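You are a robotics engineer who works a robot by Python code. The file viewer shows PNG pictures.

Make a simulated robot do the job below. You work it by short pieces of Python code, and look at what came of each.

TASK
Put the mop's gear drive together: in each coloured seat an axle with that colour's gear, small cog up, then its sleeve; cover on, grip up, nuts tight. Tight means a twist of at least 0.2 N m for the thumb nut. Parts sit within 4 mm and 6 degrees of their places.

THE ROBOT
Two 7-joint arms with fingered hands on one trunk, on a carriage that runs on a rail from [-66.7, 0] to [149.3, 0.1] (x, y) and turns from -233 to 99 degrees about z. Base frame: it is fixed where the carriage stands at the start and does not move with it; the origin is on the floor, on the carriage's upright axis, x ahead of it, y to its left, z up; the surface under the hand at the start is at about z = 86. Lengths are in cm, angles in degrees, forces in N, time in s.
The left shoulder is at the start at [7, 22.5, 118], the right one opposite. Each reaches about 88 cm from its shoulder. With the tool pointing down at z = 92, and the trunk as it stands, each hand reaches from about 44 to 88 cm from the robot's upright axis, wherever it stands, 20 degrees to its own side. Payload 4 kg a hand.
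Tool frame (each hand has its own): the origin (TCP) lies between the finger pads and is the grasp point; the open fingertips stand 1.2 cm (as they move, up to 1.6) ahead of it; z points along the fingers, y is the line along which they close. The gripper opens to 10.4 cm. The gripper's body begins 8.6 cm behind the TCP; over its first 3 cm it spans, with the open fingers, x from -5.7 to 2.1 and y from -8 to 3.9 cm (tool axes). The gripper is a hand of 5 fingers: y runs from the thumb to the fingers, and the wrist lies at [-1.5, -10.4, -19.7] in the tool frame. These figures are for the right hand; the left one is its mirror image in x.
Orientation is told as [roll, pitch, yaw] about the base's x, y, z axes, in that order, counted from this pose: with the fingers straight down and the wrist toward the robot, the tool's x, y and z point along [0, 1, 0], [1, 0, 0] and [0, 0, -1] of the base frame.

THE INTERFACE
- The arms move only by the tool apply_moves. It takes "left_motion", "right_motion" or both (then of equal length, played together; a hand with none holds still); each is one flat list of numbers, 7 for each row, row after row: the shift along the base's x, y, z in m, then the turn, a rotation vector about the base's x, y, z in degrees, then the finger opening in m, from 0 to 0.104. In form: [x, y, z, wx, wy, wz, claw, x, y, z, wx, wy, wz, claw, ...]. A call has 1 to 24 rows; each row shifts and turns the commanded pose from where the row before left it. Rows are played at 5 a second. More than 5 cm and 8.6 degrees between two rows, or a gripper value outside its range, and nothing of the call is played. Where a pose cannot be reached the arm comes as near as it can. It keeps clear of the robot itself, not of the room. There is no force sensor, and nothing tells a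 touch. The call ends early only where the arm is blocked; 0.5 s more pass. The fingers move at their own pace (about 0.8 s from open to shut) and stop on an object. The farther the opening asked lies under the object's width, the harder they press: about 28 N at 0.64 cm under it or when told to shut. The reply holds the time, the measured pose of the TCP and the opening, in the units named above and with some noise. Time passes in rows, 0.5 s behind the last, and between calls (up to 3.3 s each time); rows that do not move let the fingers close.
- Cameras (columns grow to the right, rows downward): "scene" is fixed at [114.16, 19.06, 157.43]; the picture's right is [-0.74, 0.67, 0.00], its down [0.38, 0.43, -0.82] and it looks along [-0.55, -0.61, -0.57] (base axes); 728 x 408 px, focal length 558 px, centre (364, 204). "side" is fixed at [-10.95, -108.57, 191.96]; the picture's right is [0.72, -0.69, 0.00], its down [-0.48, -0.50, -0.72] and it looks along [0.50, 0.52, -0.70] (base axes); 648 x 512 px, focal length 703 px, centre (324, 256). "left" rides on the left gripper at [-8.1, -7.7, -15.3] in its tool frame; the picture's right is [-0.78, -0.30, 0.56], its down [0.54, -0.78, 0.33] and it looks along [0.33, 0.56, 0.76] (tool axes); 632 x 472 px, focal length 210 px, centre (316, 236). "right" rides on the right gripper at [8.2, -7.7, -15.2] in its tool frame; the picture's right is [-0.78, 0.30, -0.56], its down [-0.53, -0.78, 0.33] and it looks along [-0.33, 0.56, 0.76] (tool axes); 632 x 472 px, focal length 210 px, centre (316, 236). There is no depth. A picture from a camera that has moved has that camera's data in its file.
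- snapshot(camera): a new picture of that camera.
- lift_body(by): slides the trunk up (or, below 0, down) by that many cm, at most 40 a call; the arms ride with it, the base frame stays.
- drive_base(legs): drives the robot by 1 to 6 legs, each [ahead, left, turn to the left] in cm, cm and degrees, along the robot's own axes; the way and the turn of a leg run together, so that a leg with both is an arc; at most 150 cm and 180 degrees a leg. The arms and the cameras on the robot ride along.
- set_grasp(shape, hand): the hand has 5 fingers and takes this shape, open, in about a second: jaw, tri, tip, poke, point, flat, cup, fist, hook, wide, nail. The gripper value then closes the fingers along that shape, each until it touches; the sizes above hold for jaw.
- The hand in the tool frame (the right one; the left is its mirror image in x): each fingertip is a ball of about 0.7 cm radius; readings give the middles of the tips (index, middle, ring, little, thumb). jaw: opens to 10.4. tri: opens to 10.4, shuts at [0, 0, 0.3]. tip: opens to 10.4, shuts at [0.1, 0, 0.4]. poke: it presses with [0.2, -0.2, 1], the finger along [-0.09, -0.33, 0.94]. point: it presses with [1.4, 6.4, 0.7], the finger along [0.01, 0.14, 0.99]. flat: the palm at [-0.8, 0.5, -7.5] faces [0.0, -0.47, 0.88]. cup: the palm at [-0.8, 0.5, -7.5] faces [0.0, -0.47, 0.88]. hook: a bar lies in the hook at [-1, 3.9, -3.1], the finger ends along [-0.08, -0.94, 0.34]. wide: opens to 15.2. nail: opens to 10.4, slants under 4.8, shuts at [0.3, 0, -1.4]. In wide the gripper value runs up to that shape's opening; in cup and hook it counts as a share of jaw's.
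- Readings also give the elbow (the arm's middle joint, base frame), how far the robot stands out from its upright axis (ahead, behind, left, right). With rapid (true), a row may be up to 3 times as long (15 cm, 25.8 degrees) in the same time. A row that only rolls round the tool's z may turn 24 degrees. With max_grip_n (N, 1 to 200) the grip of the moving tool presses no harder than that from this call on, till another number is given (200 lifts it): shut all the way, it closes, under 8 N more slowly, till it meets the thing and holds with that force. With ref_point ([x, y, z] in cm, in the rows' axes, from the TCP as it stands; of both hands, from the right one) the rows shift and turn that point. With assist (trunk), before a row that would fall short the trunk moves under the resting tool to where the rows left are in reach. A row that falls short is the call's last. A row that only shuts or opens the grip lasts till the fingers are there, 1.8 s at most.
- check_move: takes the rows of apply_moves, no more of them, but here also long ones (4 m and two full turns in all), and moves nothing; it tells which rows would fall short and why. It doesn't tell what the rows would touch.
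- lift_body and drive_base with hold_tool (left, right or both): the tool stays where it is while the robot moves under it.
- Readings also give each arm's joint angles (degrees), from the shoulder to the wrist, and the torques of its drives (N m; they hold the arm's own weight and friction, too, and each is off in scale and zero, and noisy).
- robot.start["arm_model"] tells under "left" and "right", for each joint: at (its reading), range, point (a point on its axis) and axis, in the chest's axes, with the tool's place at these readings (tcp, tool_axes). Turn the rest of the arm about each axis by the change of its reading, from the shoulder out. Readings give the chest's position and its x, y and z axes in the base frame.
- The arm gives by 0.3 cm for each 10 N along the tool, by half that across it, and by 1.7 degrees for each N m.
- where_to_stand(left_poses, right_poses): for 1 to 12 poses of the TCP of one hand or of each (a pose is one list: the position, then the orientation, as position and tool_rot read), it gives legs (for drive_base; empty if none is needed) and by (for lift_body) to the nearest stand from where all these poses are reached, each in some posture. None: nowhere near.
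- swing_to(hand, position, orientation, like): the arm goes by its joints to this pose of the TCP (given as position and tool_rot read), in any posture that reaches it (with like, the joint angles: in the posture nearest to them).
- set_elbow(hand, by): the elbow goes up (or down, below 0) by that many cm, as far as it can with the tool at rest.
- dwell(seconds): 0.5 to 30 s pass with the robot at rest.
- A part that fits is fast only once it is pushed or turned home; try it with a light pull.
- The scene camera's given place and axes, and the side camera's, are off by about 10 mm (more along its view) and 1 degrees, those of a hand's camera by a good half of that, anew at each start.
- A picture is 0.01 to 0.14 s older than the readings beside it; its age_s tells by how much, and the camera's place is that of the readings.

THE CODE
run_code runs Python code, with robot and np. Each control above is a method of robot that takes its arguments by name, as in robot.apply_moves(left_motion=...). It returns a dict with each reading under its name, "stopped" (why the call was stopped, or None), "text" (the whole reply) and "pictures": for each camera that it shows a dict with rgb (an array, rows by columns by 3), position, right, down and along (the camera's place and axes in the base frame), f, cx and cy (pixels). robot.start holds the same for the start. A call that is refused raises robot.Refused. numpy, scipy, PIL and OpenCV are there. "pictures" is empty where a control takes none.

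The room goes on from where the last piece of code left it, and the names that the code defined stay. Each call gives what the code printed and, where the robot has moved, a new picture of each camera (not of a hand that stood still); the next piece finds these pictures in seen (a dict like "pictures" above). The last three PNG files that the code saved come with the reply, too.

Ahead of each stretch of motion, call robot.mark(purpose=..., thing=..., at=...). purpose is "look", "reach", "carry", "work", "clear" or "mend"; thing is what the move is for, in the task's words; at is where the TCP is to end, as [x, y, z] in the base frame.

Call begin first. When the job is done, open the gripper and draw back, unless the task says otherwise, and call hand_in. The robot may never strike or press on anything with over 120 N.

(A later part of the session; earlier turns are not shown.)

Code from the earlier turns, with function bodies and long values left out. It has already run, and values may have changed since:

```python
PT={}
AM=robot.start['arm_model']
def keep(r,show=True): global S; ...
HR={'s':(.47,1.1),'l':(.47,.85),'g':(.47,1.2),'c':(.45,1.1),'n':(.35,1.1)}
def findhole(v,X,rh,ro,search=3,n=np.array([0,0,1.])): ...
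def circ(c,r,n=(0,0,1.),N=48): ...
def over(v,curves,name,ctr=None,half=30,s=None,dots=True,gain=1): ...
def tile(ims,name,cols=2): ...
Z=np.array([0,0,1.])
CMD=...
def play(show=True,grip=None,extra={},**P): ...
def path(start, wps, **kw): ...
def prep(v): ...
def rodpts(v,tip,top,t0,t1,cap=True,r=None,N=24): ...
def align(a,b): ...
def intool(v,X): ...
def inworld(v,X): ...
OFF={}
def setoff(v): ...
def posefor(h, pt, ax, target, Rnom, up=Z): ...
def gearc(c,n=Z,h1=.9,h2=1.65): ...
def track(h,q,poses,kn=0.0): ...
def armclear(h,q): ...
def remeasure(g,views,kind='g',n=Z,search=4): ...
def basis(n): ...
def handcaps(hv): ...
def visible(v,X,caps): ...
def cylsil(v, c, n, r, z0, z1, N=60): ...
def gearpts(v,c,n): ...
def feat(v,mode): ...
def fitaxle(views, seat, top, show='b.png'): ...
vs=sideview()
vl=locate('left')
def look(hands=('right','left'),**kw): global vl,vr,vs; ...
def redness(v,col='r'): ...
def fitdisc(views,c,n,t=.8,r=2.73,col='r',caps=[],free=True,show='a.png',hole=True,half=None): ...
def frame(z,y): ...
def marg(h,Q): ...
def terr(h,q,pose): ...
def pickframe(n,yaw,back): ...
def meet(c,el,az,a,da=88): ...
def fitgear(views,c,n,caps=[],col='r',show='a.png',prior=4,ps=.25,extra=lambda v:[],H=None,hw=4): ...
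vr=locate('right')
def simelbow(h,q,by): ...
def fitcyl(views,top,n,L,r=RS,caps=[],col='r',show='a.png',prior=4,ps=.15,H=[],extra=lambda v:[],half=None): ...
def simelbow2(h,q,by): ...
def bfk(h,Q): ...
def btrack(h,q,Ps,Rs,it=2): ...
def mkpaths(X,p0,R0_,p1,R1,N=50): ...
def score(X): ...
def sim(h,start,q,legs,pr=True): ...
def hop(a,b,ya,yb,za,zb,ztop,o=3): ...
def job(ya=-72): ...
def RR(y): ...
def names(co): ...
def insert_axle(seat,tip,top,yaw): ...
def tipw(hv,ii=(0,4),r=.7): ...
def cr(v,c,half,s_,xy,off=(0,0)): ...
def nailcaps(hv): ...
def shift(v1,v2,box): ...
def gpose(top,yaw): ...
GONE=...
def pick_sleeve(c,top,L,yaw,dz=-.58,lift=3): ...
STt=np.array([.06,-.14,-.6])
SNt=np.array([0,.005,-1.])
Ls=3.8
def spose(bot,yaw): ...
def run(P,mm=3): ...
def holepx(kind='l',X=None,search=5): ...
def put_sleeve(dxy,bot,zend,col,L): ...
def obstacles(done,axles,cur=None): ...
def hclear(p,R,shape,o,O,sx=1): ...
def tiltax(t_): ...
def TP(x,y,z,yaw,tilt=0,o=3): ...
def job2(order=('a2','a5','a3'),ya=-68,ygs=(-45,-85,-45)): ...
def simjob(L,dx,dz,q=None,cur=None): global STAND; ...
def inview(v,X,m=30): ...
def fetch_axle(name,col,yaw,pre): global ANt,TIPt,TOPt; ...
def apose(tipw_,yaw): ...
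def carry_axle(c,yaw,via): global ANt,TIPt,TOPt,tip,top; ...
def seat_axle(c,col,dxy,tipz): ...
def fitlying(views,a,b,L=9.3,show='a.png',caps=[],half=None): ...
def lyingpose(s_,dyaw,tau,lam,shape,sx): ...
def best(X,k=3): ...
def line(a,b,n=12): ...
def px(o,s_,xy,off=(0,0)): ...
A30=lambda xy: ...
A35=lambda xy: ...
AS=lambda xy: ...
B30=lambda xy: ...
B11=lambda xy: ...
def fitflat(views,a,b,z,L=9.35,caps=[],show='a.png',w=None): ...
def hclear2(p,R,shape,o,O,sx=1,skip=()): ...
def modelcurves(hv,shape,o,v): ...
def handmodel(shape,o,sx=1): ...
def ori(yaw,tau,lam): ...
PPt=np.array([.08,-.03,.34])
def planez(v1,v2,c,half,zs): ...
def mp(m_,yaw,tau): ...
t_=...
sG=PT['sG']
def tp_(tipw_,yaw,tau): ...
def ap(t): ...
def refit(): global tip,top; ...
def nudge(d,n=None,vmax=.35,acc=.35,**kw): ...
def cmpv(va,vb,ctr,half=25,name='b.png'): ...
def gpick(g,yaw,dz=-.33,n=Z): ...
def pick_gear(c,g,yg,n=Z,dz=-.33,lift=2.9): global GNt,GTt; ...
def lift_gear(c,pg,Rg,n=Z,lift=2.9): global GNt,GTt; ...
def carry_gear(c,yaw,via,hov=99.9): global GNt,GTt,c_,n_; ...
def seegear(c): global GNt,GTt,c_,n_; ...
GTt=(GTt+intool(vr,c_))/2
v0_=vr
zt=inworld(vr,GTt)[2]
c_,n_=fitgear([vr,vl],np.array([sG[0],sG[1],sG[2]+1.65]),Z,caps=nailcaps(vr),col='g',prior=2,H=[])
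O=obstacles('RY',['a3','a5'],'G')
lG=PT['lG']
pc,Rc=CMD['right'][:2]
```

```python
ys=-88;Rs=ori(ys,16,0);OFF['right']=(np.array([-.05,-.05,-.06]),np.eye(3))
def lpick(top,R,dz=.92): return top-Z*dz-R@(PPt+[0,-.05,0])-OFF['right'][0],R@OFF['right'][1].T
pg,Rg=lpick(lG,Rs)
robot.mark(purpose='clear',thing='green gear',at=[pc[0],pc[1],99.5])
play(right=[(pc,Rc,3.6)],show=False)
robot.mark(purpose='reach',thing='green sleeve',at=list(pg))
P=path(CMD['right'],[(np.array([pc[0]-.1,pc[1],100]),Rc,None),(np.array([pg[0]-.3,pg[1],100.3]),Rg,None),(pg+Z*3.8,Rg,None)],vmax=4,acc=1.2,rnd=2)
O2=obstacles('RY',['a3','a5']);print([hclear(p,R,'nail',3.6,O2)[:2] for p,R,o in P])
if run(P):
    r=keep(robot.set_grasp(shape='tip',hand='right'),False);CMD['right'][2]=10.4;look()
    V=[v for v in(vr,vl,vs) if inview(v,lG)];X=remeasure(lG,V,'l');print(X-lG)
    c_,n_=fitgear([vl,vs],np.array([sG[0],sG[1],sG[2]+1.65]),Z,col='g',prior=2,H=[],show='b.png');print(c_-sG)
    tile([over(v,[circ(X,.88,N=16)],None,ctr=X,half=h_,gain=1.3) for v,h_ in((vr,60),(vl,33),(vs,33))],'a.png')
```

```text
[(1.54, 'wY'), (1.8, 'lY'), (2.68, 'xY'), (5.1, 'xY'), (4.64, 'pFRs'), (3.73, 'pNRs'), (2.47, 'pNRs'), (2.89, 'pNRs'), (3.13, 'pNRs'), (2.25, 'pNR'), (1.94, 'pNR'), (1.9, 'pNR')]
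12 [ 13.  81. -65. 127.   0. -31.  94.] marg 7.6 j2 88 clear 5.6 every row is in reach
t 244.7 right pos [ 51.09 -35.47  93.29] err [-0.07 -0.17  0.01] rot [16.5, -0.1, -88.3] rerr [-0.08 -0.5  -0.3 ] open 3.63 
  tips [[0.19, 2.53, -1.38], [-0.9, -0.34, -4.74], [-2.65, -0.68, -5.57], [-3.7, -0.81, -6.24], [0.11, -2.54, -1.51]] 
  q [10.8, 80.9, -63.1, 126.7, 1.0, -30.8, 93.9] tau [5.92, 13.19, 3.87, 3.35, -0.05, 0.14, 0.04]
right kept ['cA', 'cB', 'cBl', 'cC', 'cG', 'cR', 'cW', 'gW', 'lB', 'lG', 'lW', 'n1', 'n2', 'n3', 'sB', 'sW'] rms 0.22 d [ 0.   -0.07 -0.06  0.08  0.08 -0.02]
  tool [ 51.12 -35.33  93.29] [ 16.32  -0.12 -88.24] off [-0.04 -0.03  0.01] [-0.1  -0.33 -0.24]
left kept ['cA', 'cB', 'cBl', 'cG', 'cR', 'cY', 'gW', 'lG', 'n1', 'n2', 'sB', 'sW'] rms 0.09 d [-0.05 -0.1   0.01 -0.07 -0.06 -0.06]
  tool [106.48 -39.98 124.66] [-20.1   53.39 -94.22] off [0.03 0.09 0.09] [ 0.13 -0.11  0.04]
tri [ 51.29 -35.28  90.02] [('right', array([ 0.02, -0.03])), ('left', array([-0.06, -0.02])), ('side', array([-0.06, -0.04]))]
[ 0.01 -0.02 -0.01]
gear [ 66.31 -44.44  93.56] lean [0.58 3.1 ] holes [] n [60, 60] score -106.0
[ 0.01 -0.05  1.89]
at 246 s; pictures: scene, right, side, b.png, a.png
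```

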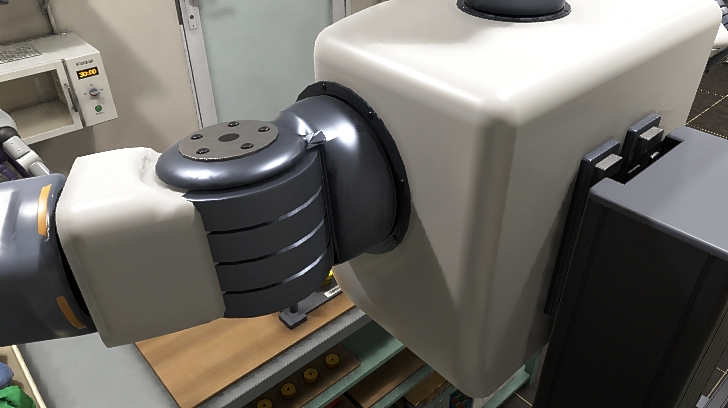

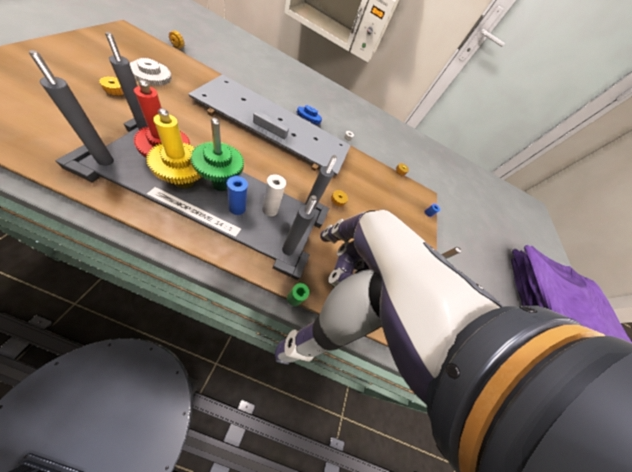

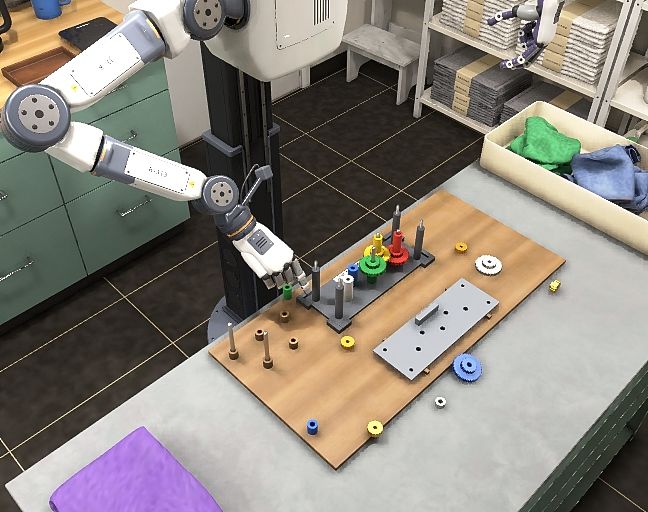

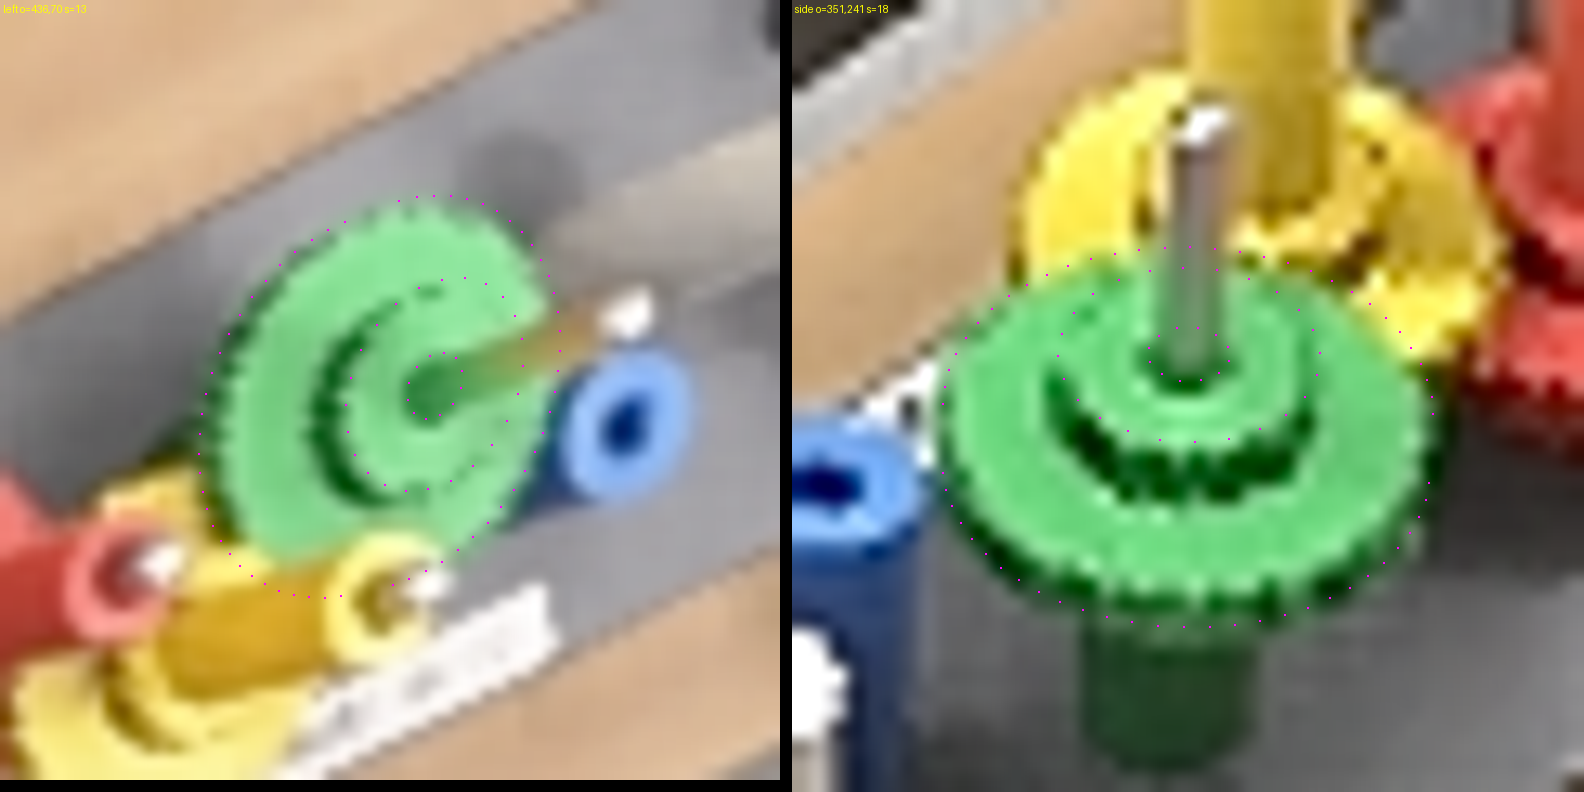

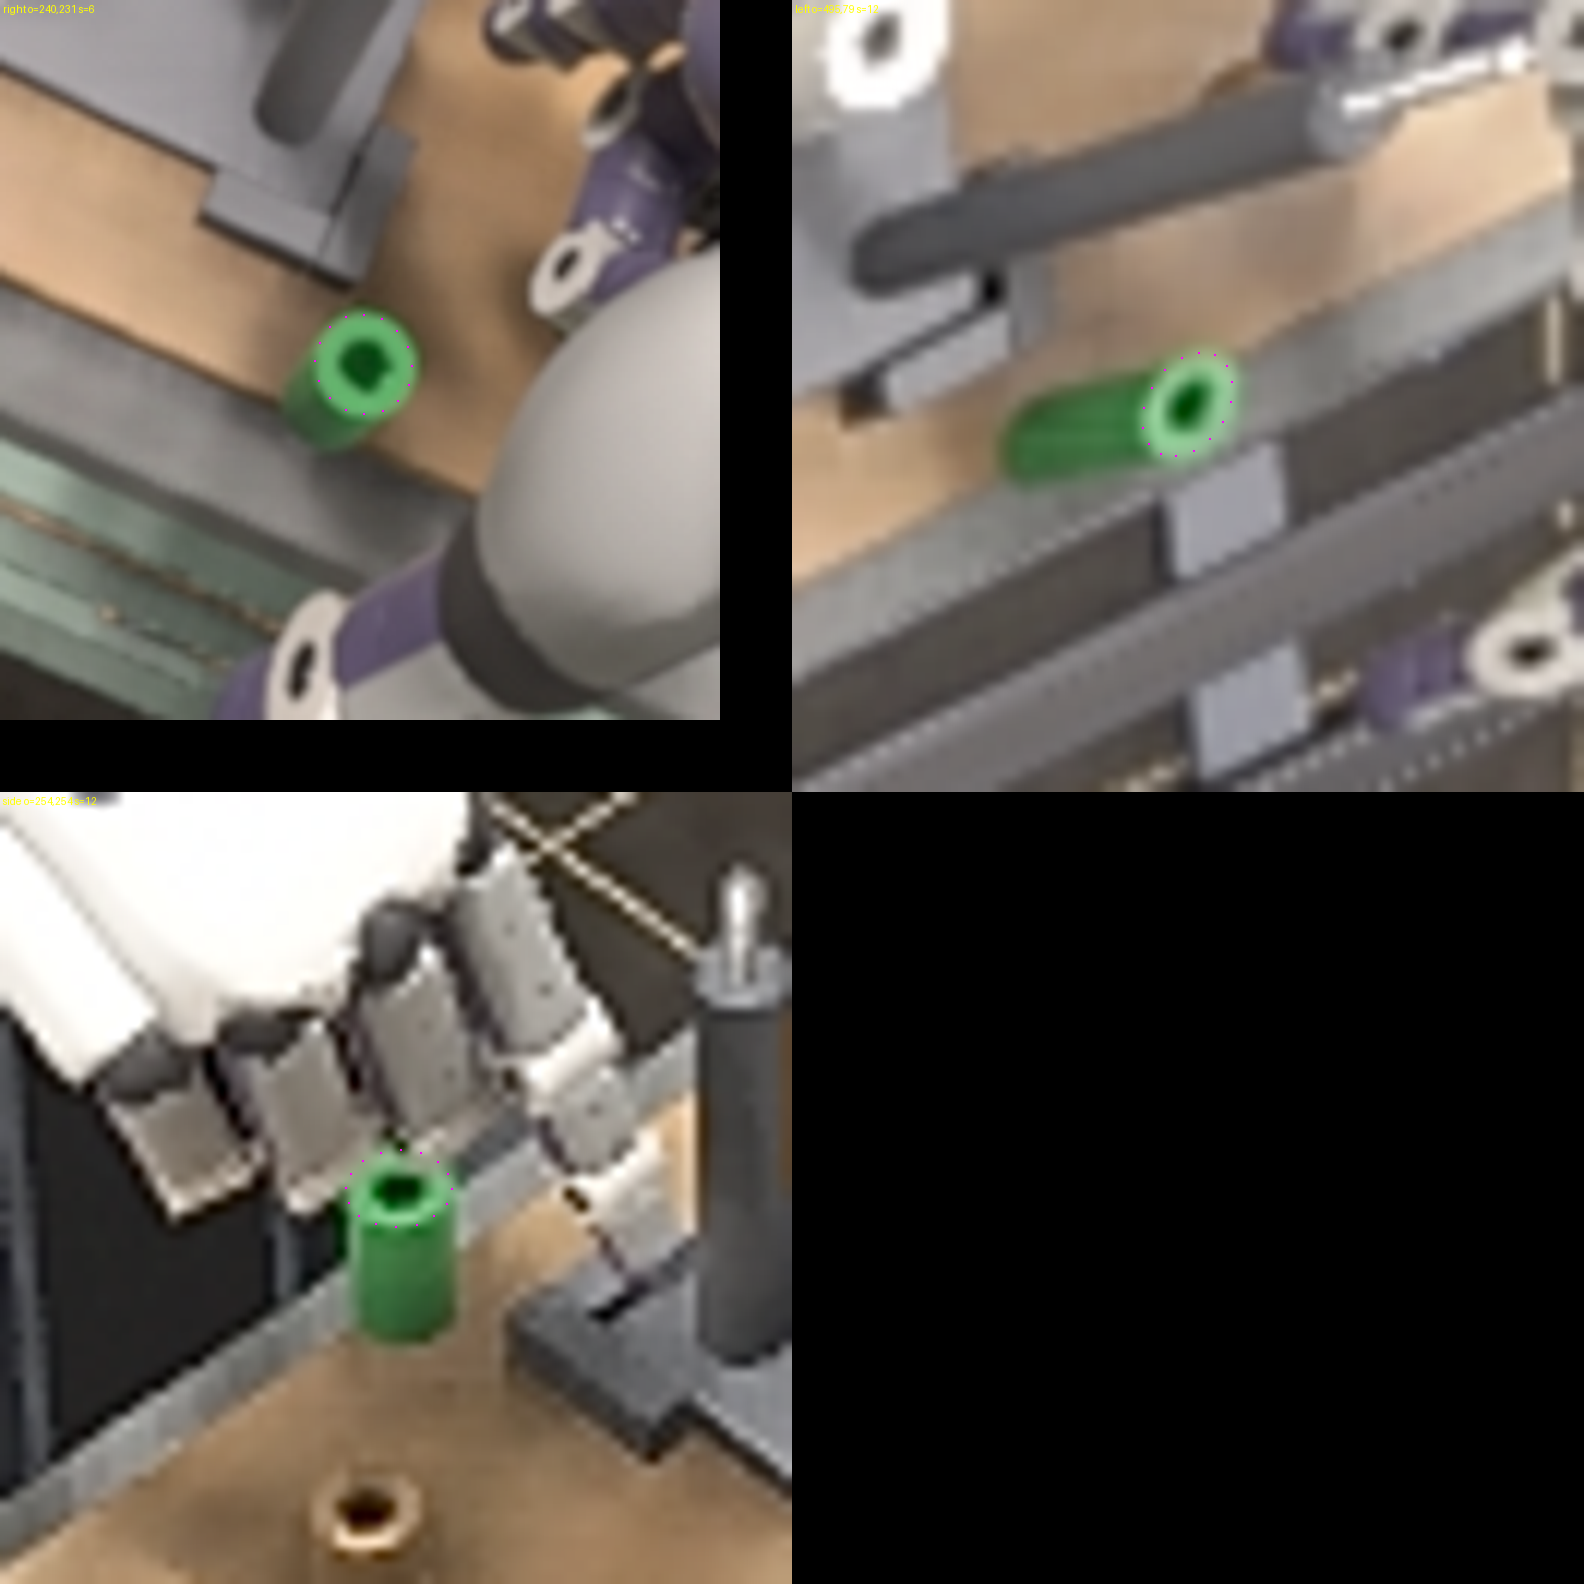

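```python
c_,n_=fitgear([vr,vl,vs],np.array([sG[0],sG[1],sG[2]+1.7]),Z,col='g',prior=1,H=[],show=None);print(c_-sG)
sY=PT['sY'];g_=np.array([sG[0],sG[1],sG[2]+1.7]);y_=sY+Z*1.7
over(vr,[circ(g_,1.45,N=20),circ(g_-Z*.85,2.75,N=30),circ(g_-Z*1.65,2.75,N=30),circ(y_,1.45,N=20),circ(y_-Z*.85,2.75,N=30),circ(np.array([66.29,-44.37,97.35]),.3,N=8)],'a.png',ctr=g_+[1.5,1,0],half=(60,50),s=12,gain=1.3)
```

```text
gear [ 66.32 -44.42  93.52] lean [ 2.24 -0.27] holes [] n [60, 60, 60] score -143.5
[ 0.02 -0.02  1.85]
at 246 s; pictures: a.png
```

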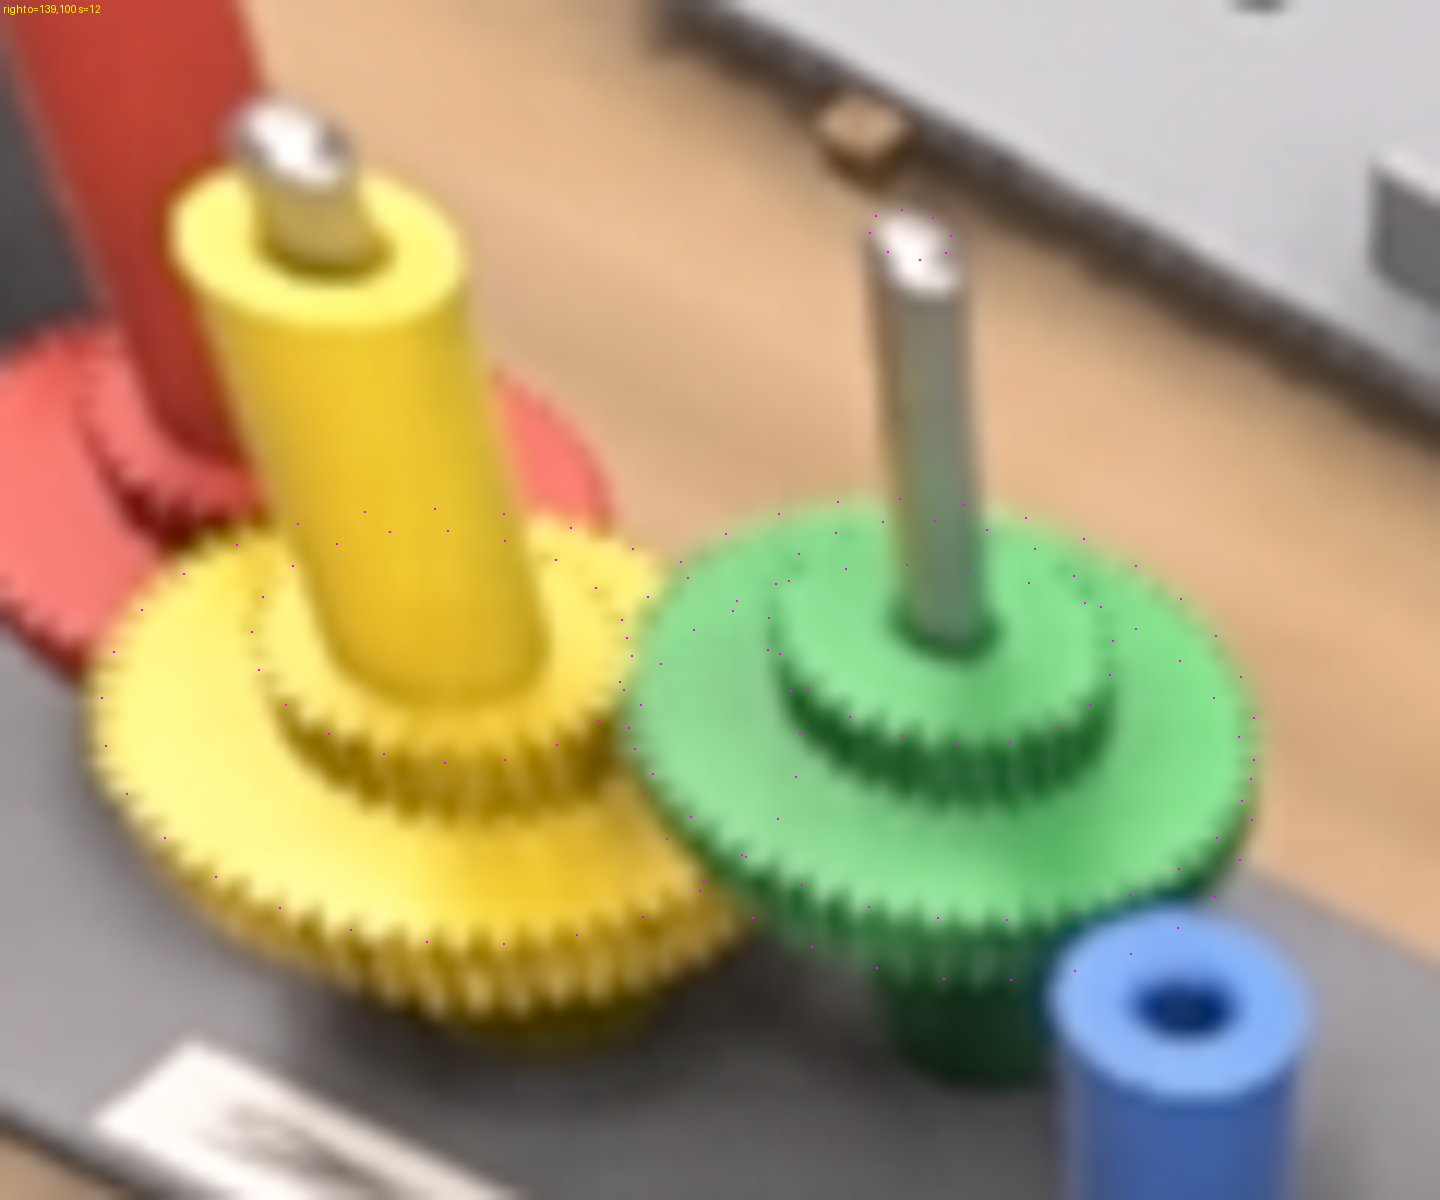

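```python
def pick_sleeve2(c,top,L,R,dz=.92,lift=3):
    global STt,SNt,Ls
    Ls=L;setoff(vr);OFF['right']=(OFF['right'][0]*[1,1,0]+[0,0,-.05],np.eye(3))
    pg,Rg=lpick(top,R,dz);print(pg)
    P=path(CMD['right'],[(pg,Rg,3.2)],vmax=.9,acc=.6)
    play(right=P,show=False);play(right=[(pg,Rg,0)],grip=6,show=False)
    robot.mark(purpose='carry',thing=c+' sleeve',at=[PT['s'+c[0].upper()][0],PT['s'+c[0].upper()][1],95.8])
    play(right=path(CMD['right'],[(pg+Z*lift,Rg,None)],vmax=1.3,acc=1))
    GONE.add('l'+c[0].upper());look();g0=top+Z*lift;V=[v for v in(vr,vl,vs) if inview(v,g0)]
    H=[(v,o[0]) for v in V[:2] for o in [findhole(v,g0,*HR['l'],search=3)] if o is not None and visible(v,g0[None],handcaps(vr))[0]]
    t_,n_=fitcyl(V,g0,Z,L,r=.86,caps=handcaps(vr),col=c[0],prior=3,ps=.15,show='a.png',H=H)
    STt,SNt=intool(vr,t_),n_@vr['tR'];print(STt,SNt,len(H))
pick_sleeve2('green',X,2.88,Rs)
```

```text
[ 51.17 -35.33  89.45]
t 250.9 right pos [ 51.24 -35.31  92.42] err [ 0.07  0.02 -0.03] rot [16.2, 0.0, -88.1] rerr [ 0.01 -0.2  -0.1 ] open 1.31 
  tips [[0.13, 1.17, 0.42], [-0.81, -0.26, -5.82], [-2.48, -0.36, -6.65], [-3.68, -0.52, -7.15], [-0.04, -1.63, 0.35]] 
  q [12.8, 80.1, -66.0, 125.6, -0.4, -30.7, 94.7] tau [6.3, 14.16, 3.82, 3.56, -0.01, 0.34, 0.08]
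right kept ['cA', 'cB', 'cBl', 'cC', 'cG', 'cR', 'cW', 'gW', 'lB', 'lW', 'n1', 'n2', 'n3', 'sB', 'sW'] rms 0.16 d [-0.12  0.07 -0.08  0.02  0.07  0.02]
  tool [ 51.06 -35.29  92.37] [ 15.98   0.02 -88.16] off [-0.1   0.04 -0.08] [ 0.02  0.02 -0.16]
left kept ['cA', 'cB', 'cBl', 'cG', 'cR', 'cY', 'gW', 'n1', 'n2', 'sB', 'sW'] rms 0.07 d [-0.04 -0.09  0.02 -0.05 -0.07 -0.07]
  tool [106.47 -39.95 124.64] [-20.1   53.37 -94.2 ] off [0.03 0.11 0.07] [ 0.12 -0.11  0.05]
cyl top [ 51.4  -35.1   93.06] bottom [ 51.32 -35.1   90.18] lean [1.56 0.11] n [29, 31, 8] score -53.4
[ 0.52 -0.19 -0.57] [ 0.3  -0.   -0.95] 2
at 251 s; pictures: scene, right, side, a.png
```

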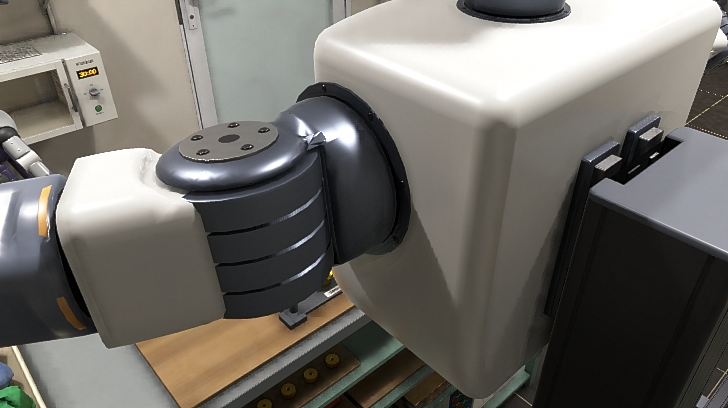

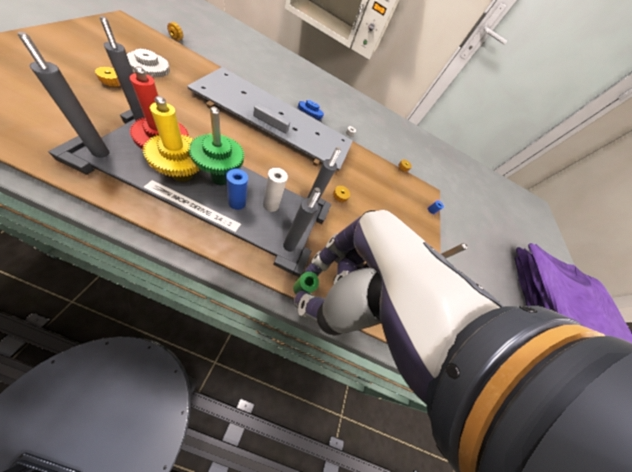

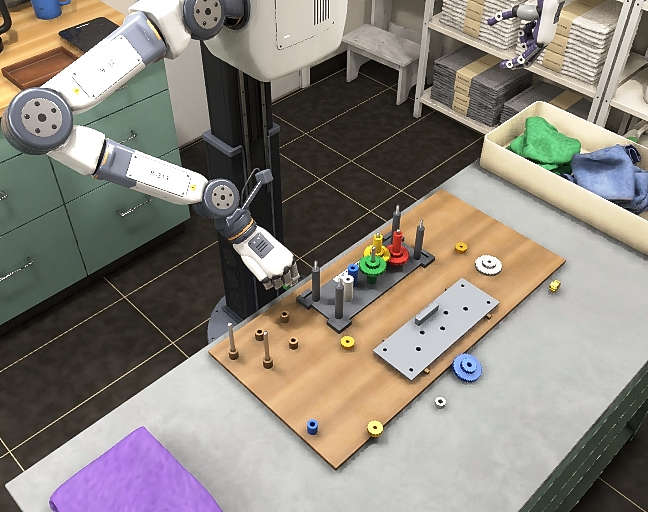

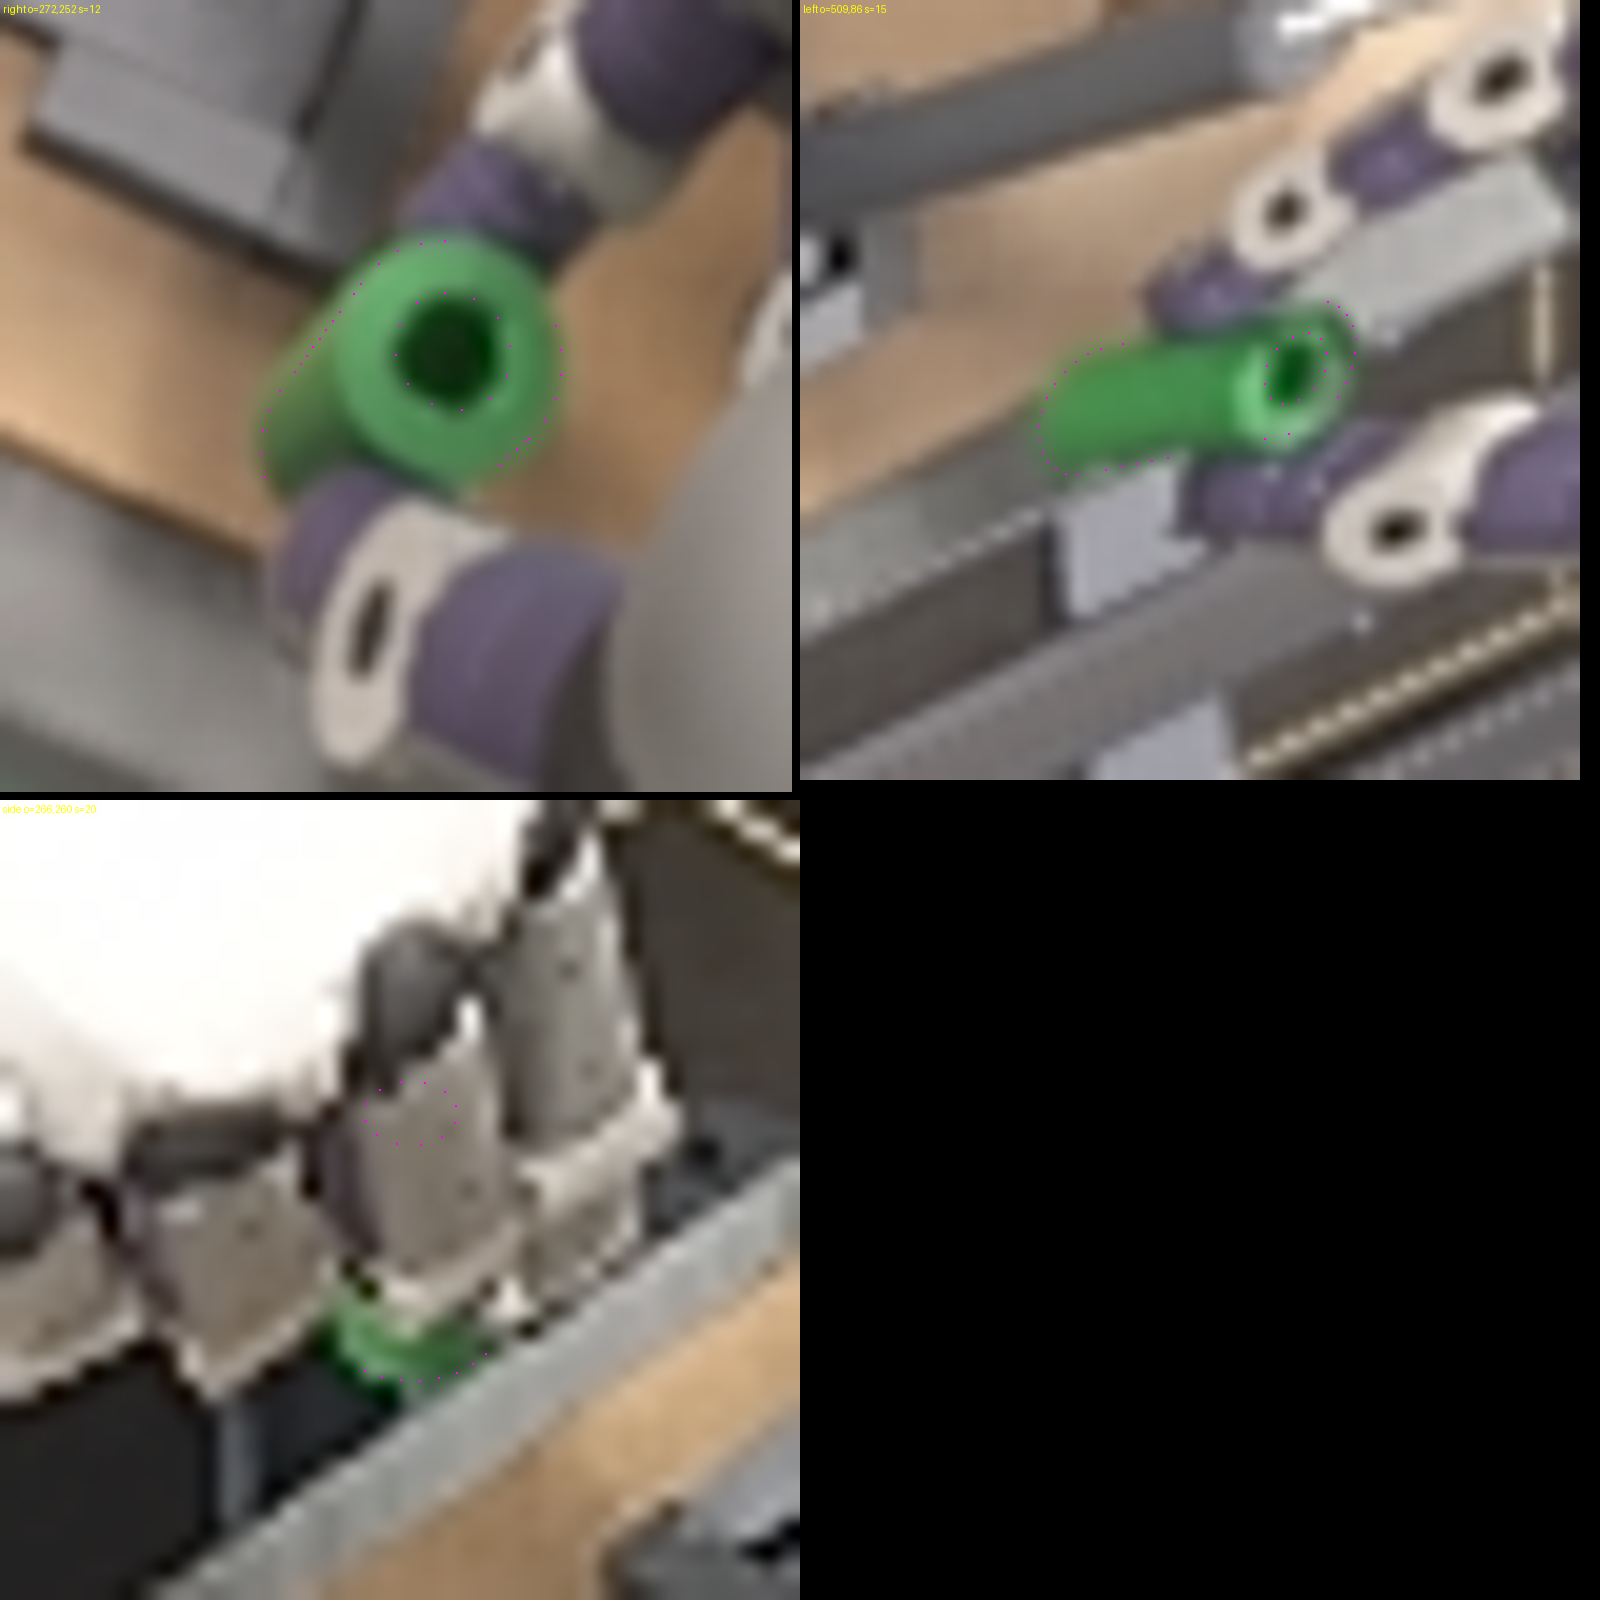

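```python
def carry_sleeve(c,yaw,via,hov=.75):
    OFF['right']=(np.array([-.07,-.03,-.06]),np.eye(3));x_=PT['x'+c[0].upper()]
    P=path(CMD['right'],[(*spose(w[:3],w[3]),None) for w in via]+[(*spose(x_+Z*2.2,yaw),None),(*spose(x_+Z*hov,yaw),None)],vmax=3.4,acc=1.1,wmax=6,rnd=2.5)
    print(np.array([p+R@(STt-SNt*Ls) for p,R,o in P]).round(1).tolist(),min(hclear(p,R,'tip',1.4,O) for p,R,o in P))
    if run(P): seesleeve(c)
def seesleeve(c):
    global t_,n_
    look();x_=PT['x'+c[0].upper()];g0=inworld(vr,STt);V=[v for v in(vr,vl,vs) if inview(v,g0)]
    H=[(v,o[0]) for v in V[:2] for o in [findhole(v,g0,*HR['l'],search=3)] if o is not None and visible(v,g0[None],handcaps(vr))[0]]
    t_,n_=fitcyl(V,g0,vr['tR']@SNt,Ls,r=.86,caps=handcaps(vr),col=c[0],prior=2,ps=.12,show='a.png',H=H,extra=lambda v:[circ(x_,.3,N=8)])
    print(intool(vr,t_),n_@vr['tR'],len(H),'bottom-axle',t_-n_*Ls-x_,'(by old fit',inworld(vr,STt-SNt*Ls)-x_,')')
PT['xG']=np.array([66.29,-44.39,97.35])
carry_sleeve('green',-84,[(51.2,-35.1,98.8,-86),(58,-37.5,99.4,-84)])
```

```text
[[51.4, -35.1, 91.0], [51.4, -35.1, 92.6], [51.3, -35.1, 95.3], [51.7, -35.2, 98.0], [53.7, -35.9, 99.1], [56.5, -36.9, 99.3], [59.1, -38.4, 99.5], [61.5, -40.3, 99.5], [63.8, -42.3, 99.6], [65.8, -43.9, 99.6], [66.4, -44.4, 98.8], [66.4, -44.4, 98.2]] (2.12, 'xG', [0.0, -1.5, 0.3])
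12 [ 32.  54. -62. 126.  27. -59.  71.] marg 6.8 j2 90 clear 10.6 every row is in reach
t 253.7 right pos [ 65.97 -44.59 100.2 ] err [-0.09 -0.01 -0.14] rot [17.8, 0.1, -84.4] rerr [ 0.05 -0.25 -0.41] open 1.24 
  tips [[0.17, 1.28, 0.5], [-0.84, -0.26, -5.43], [-2.57, -0.62, -6.12], [-3.58, -0.67, -6.74], [0.13, -1.6, 0.29]] 
  q [32.5, 53.8, -61.6, 126.0, 26.6, -59.0, 71.2] tau [10.5, 6.47, 5.28, 3.79, -0.21, 0.51, 0.06]
right kept ['cA', 'cB', 'cG', 'cR', 'cY', 'gW', 'n1'] rms 0.08 d [-0.05 -0.03 -0.06  0.04 -0.02 -0.04]
  tool [ 65.98 -44.66 100.23] [ 17.69   0.15 -84.27] off [-0.07 -0.08 -0.11] [ 0.09 -0.13 -0.28]
left kept ['cA', 'cB', 'cBl', 'cG', 'cR', 'cY', 'gW', 'n1', 'n2', 'sB'] rms 0.18 d [-0.03 -0.12  0.09 -0.04 -0.06 -0.07]
  tool [106.41 -39.95 124.58] [-20.1   53.34 -94.21] off [-0.03  0.11  0.01] [ 0.09 -0.1   0.05]
cyl top [ 66.33 -44.48 100.9 ] bottom [ 66.38 -44.48  98.02] lean [-1.  0.] n [30, 28, 3] score -51.8
[ 0.55 -0.15 -0.53] [ 0.29 -0.   -0.96] 2 bottom-axle [ 0.09 -0.09  0.67] (by old fit [ 0.   -0.05  0.7 ] )
at 254 s; pictures: scene, right, side, a.png
```

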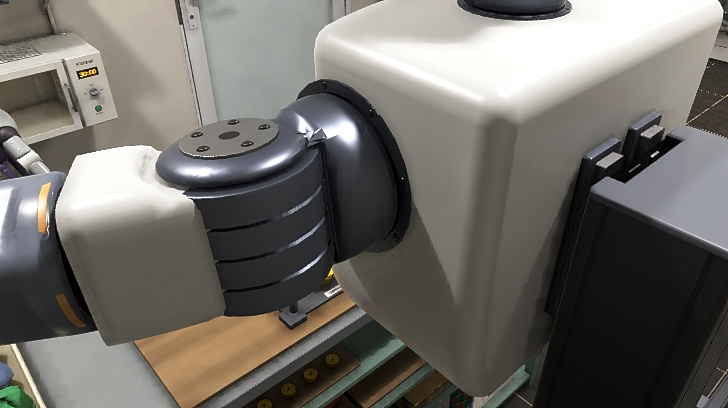

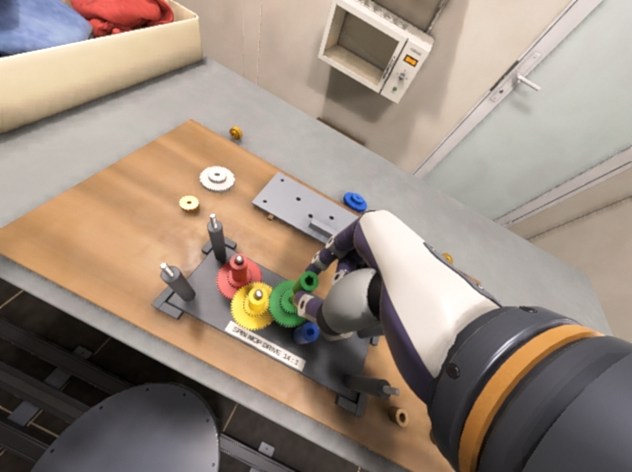

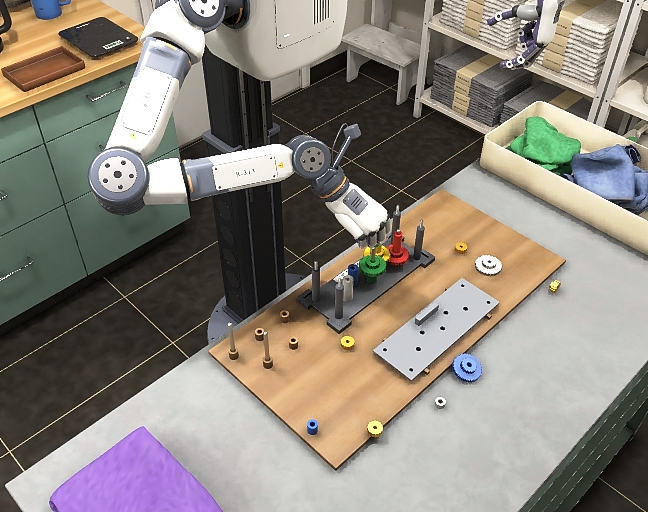

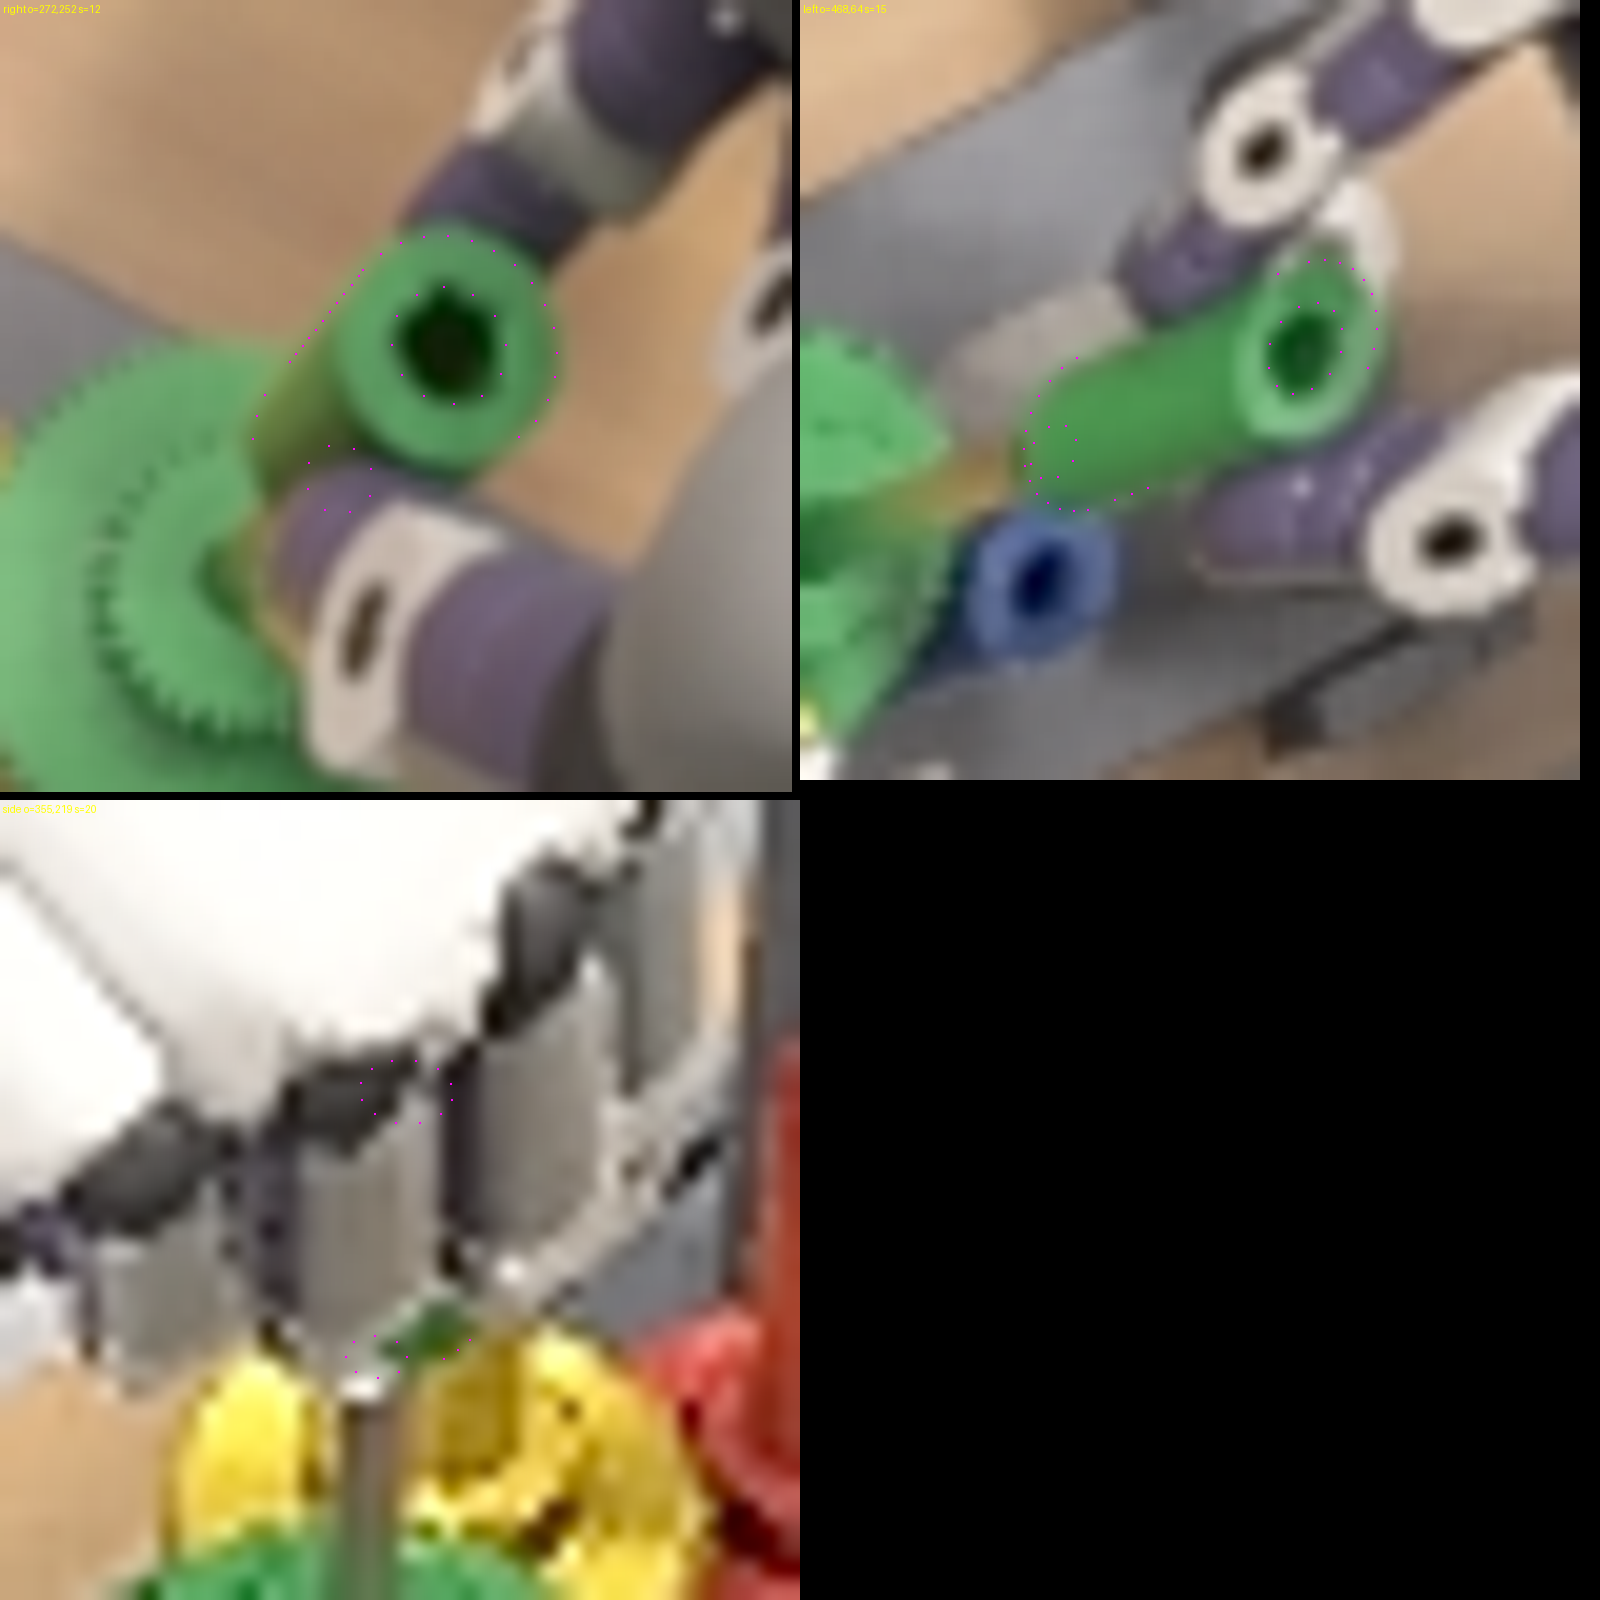

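```python
STt,SNt=intool(vr,t_),n_@vr['tR']
ok=put_sleeve([-.07,.08],98.02,93.5,'green',2.88)
```

```text
hole [309.49 280.81] [309.33 280.8 ]
t 257.4 right pos [ 65.83 -44.55  95.84] err [-0.16 -0.05  0.02] rot [17.8, 0.1, -84.4] rerr [ 0.05 -0.25 -0.41] open 3.16 
  tips [[-0.04, 2.43, 0.28], [-0.92, -0.44, -4.78], [-2.52, -0.69, -5.57], [-3.61, -0.8, -6.22], [0.07, -2.54, 0.35]] 
  q [28.1, 52.2, -62.8, 120.8, 21.3, -53.6, 71.2] tau [10.84, 7.65, 4.8, 4.37, -0.11, 0.45, 0.09]
right kept ['cA', 'cB', 'cG', 'cR', 'cY', 'gW', 'lW', 'n1'] rms 0.08 d [ 0.04 -0.   -0.09  0.01 -0.    0.02]
  tool [ 65.85 -44.55  95.72] [ 17.71   0.06 -84.28] off [-0.13 -0.05 -0.1 ] [-0.   -0.17 -0.3 ]
left kept ['cA', 'cB', 'cBl', 'cG', 'cR', 'cY', 'gW', 'n1', 'n2'] rms 0.08 d [-0.04 -0.07  0.06 -0.01 -0.09 -0.05]
  tool [106.49 -39.94 124.62] [-20.11  53.32 -94.23] off [0.04 0.12 0.05] [ 0.07 -0.1   0.03]
cyl top [ 66.18 -44.45  96.18] bottom [ 66.22 -44.38  93.3 ] lean [-0.79 -1.34] n [47, 50] score -33.0
at 257 s; pictures: scene, right, side, a.png
```

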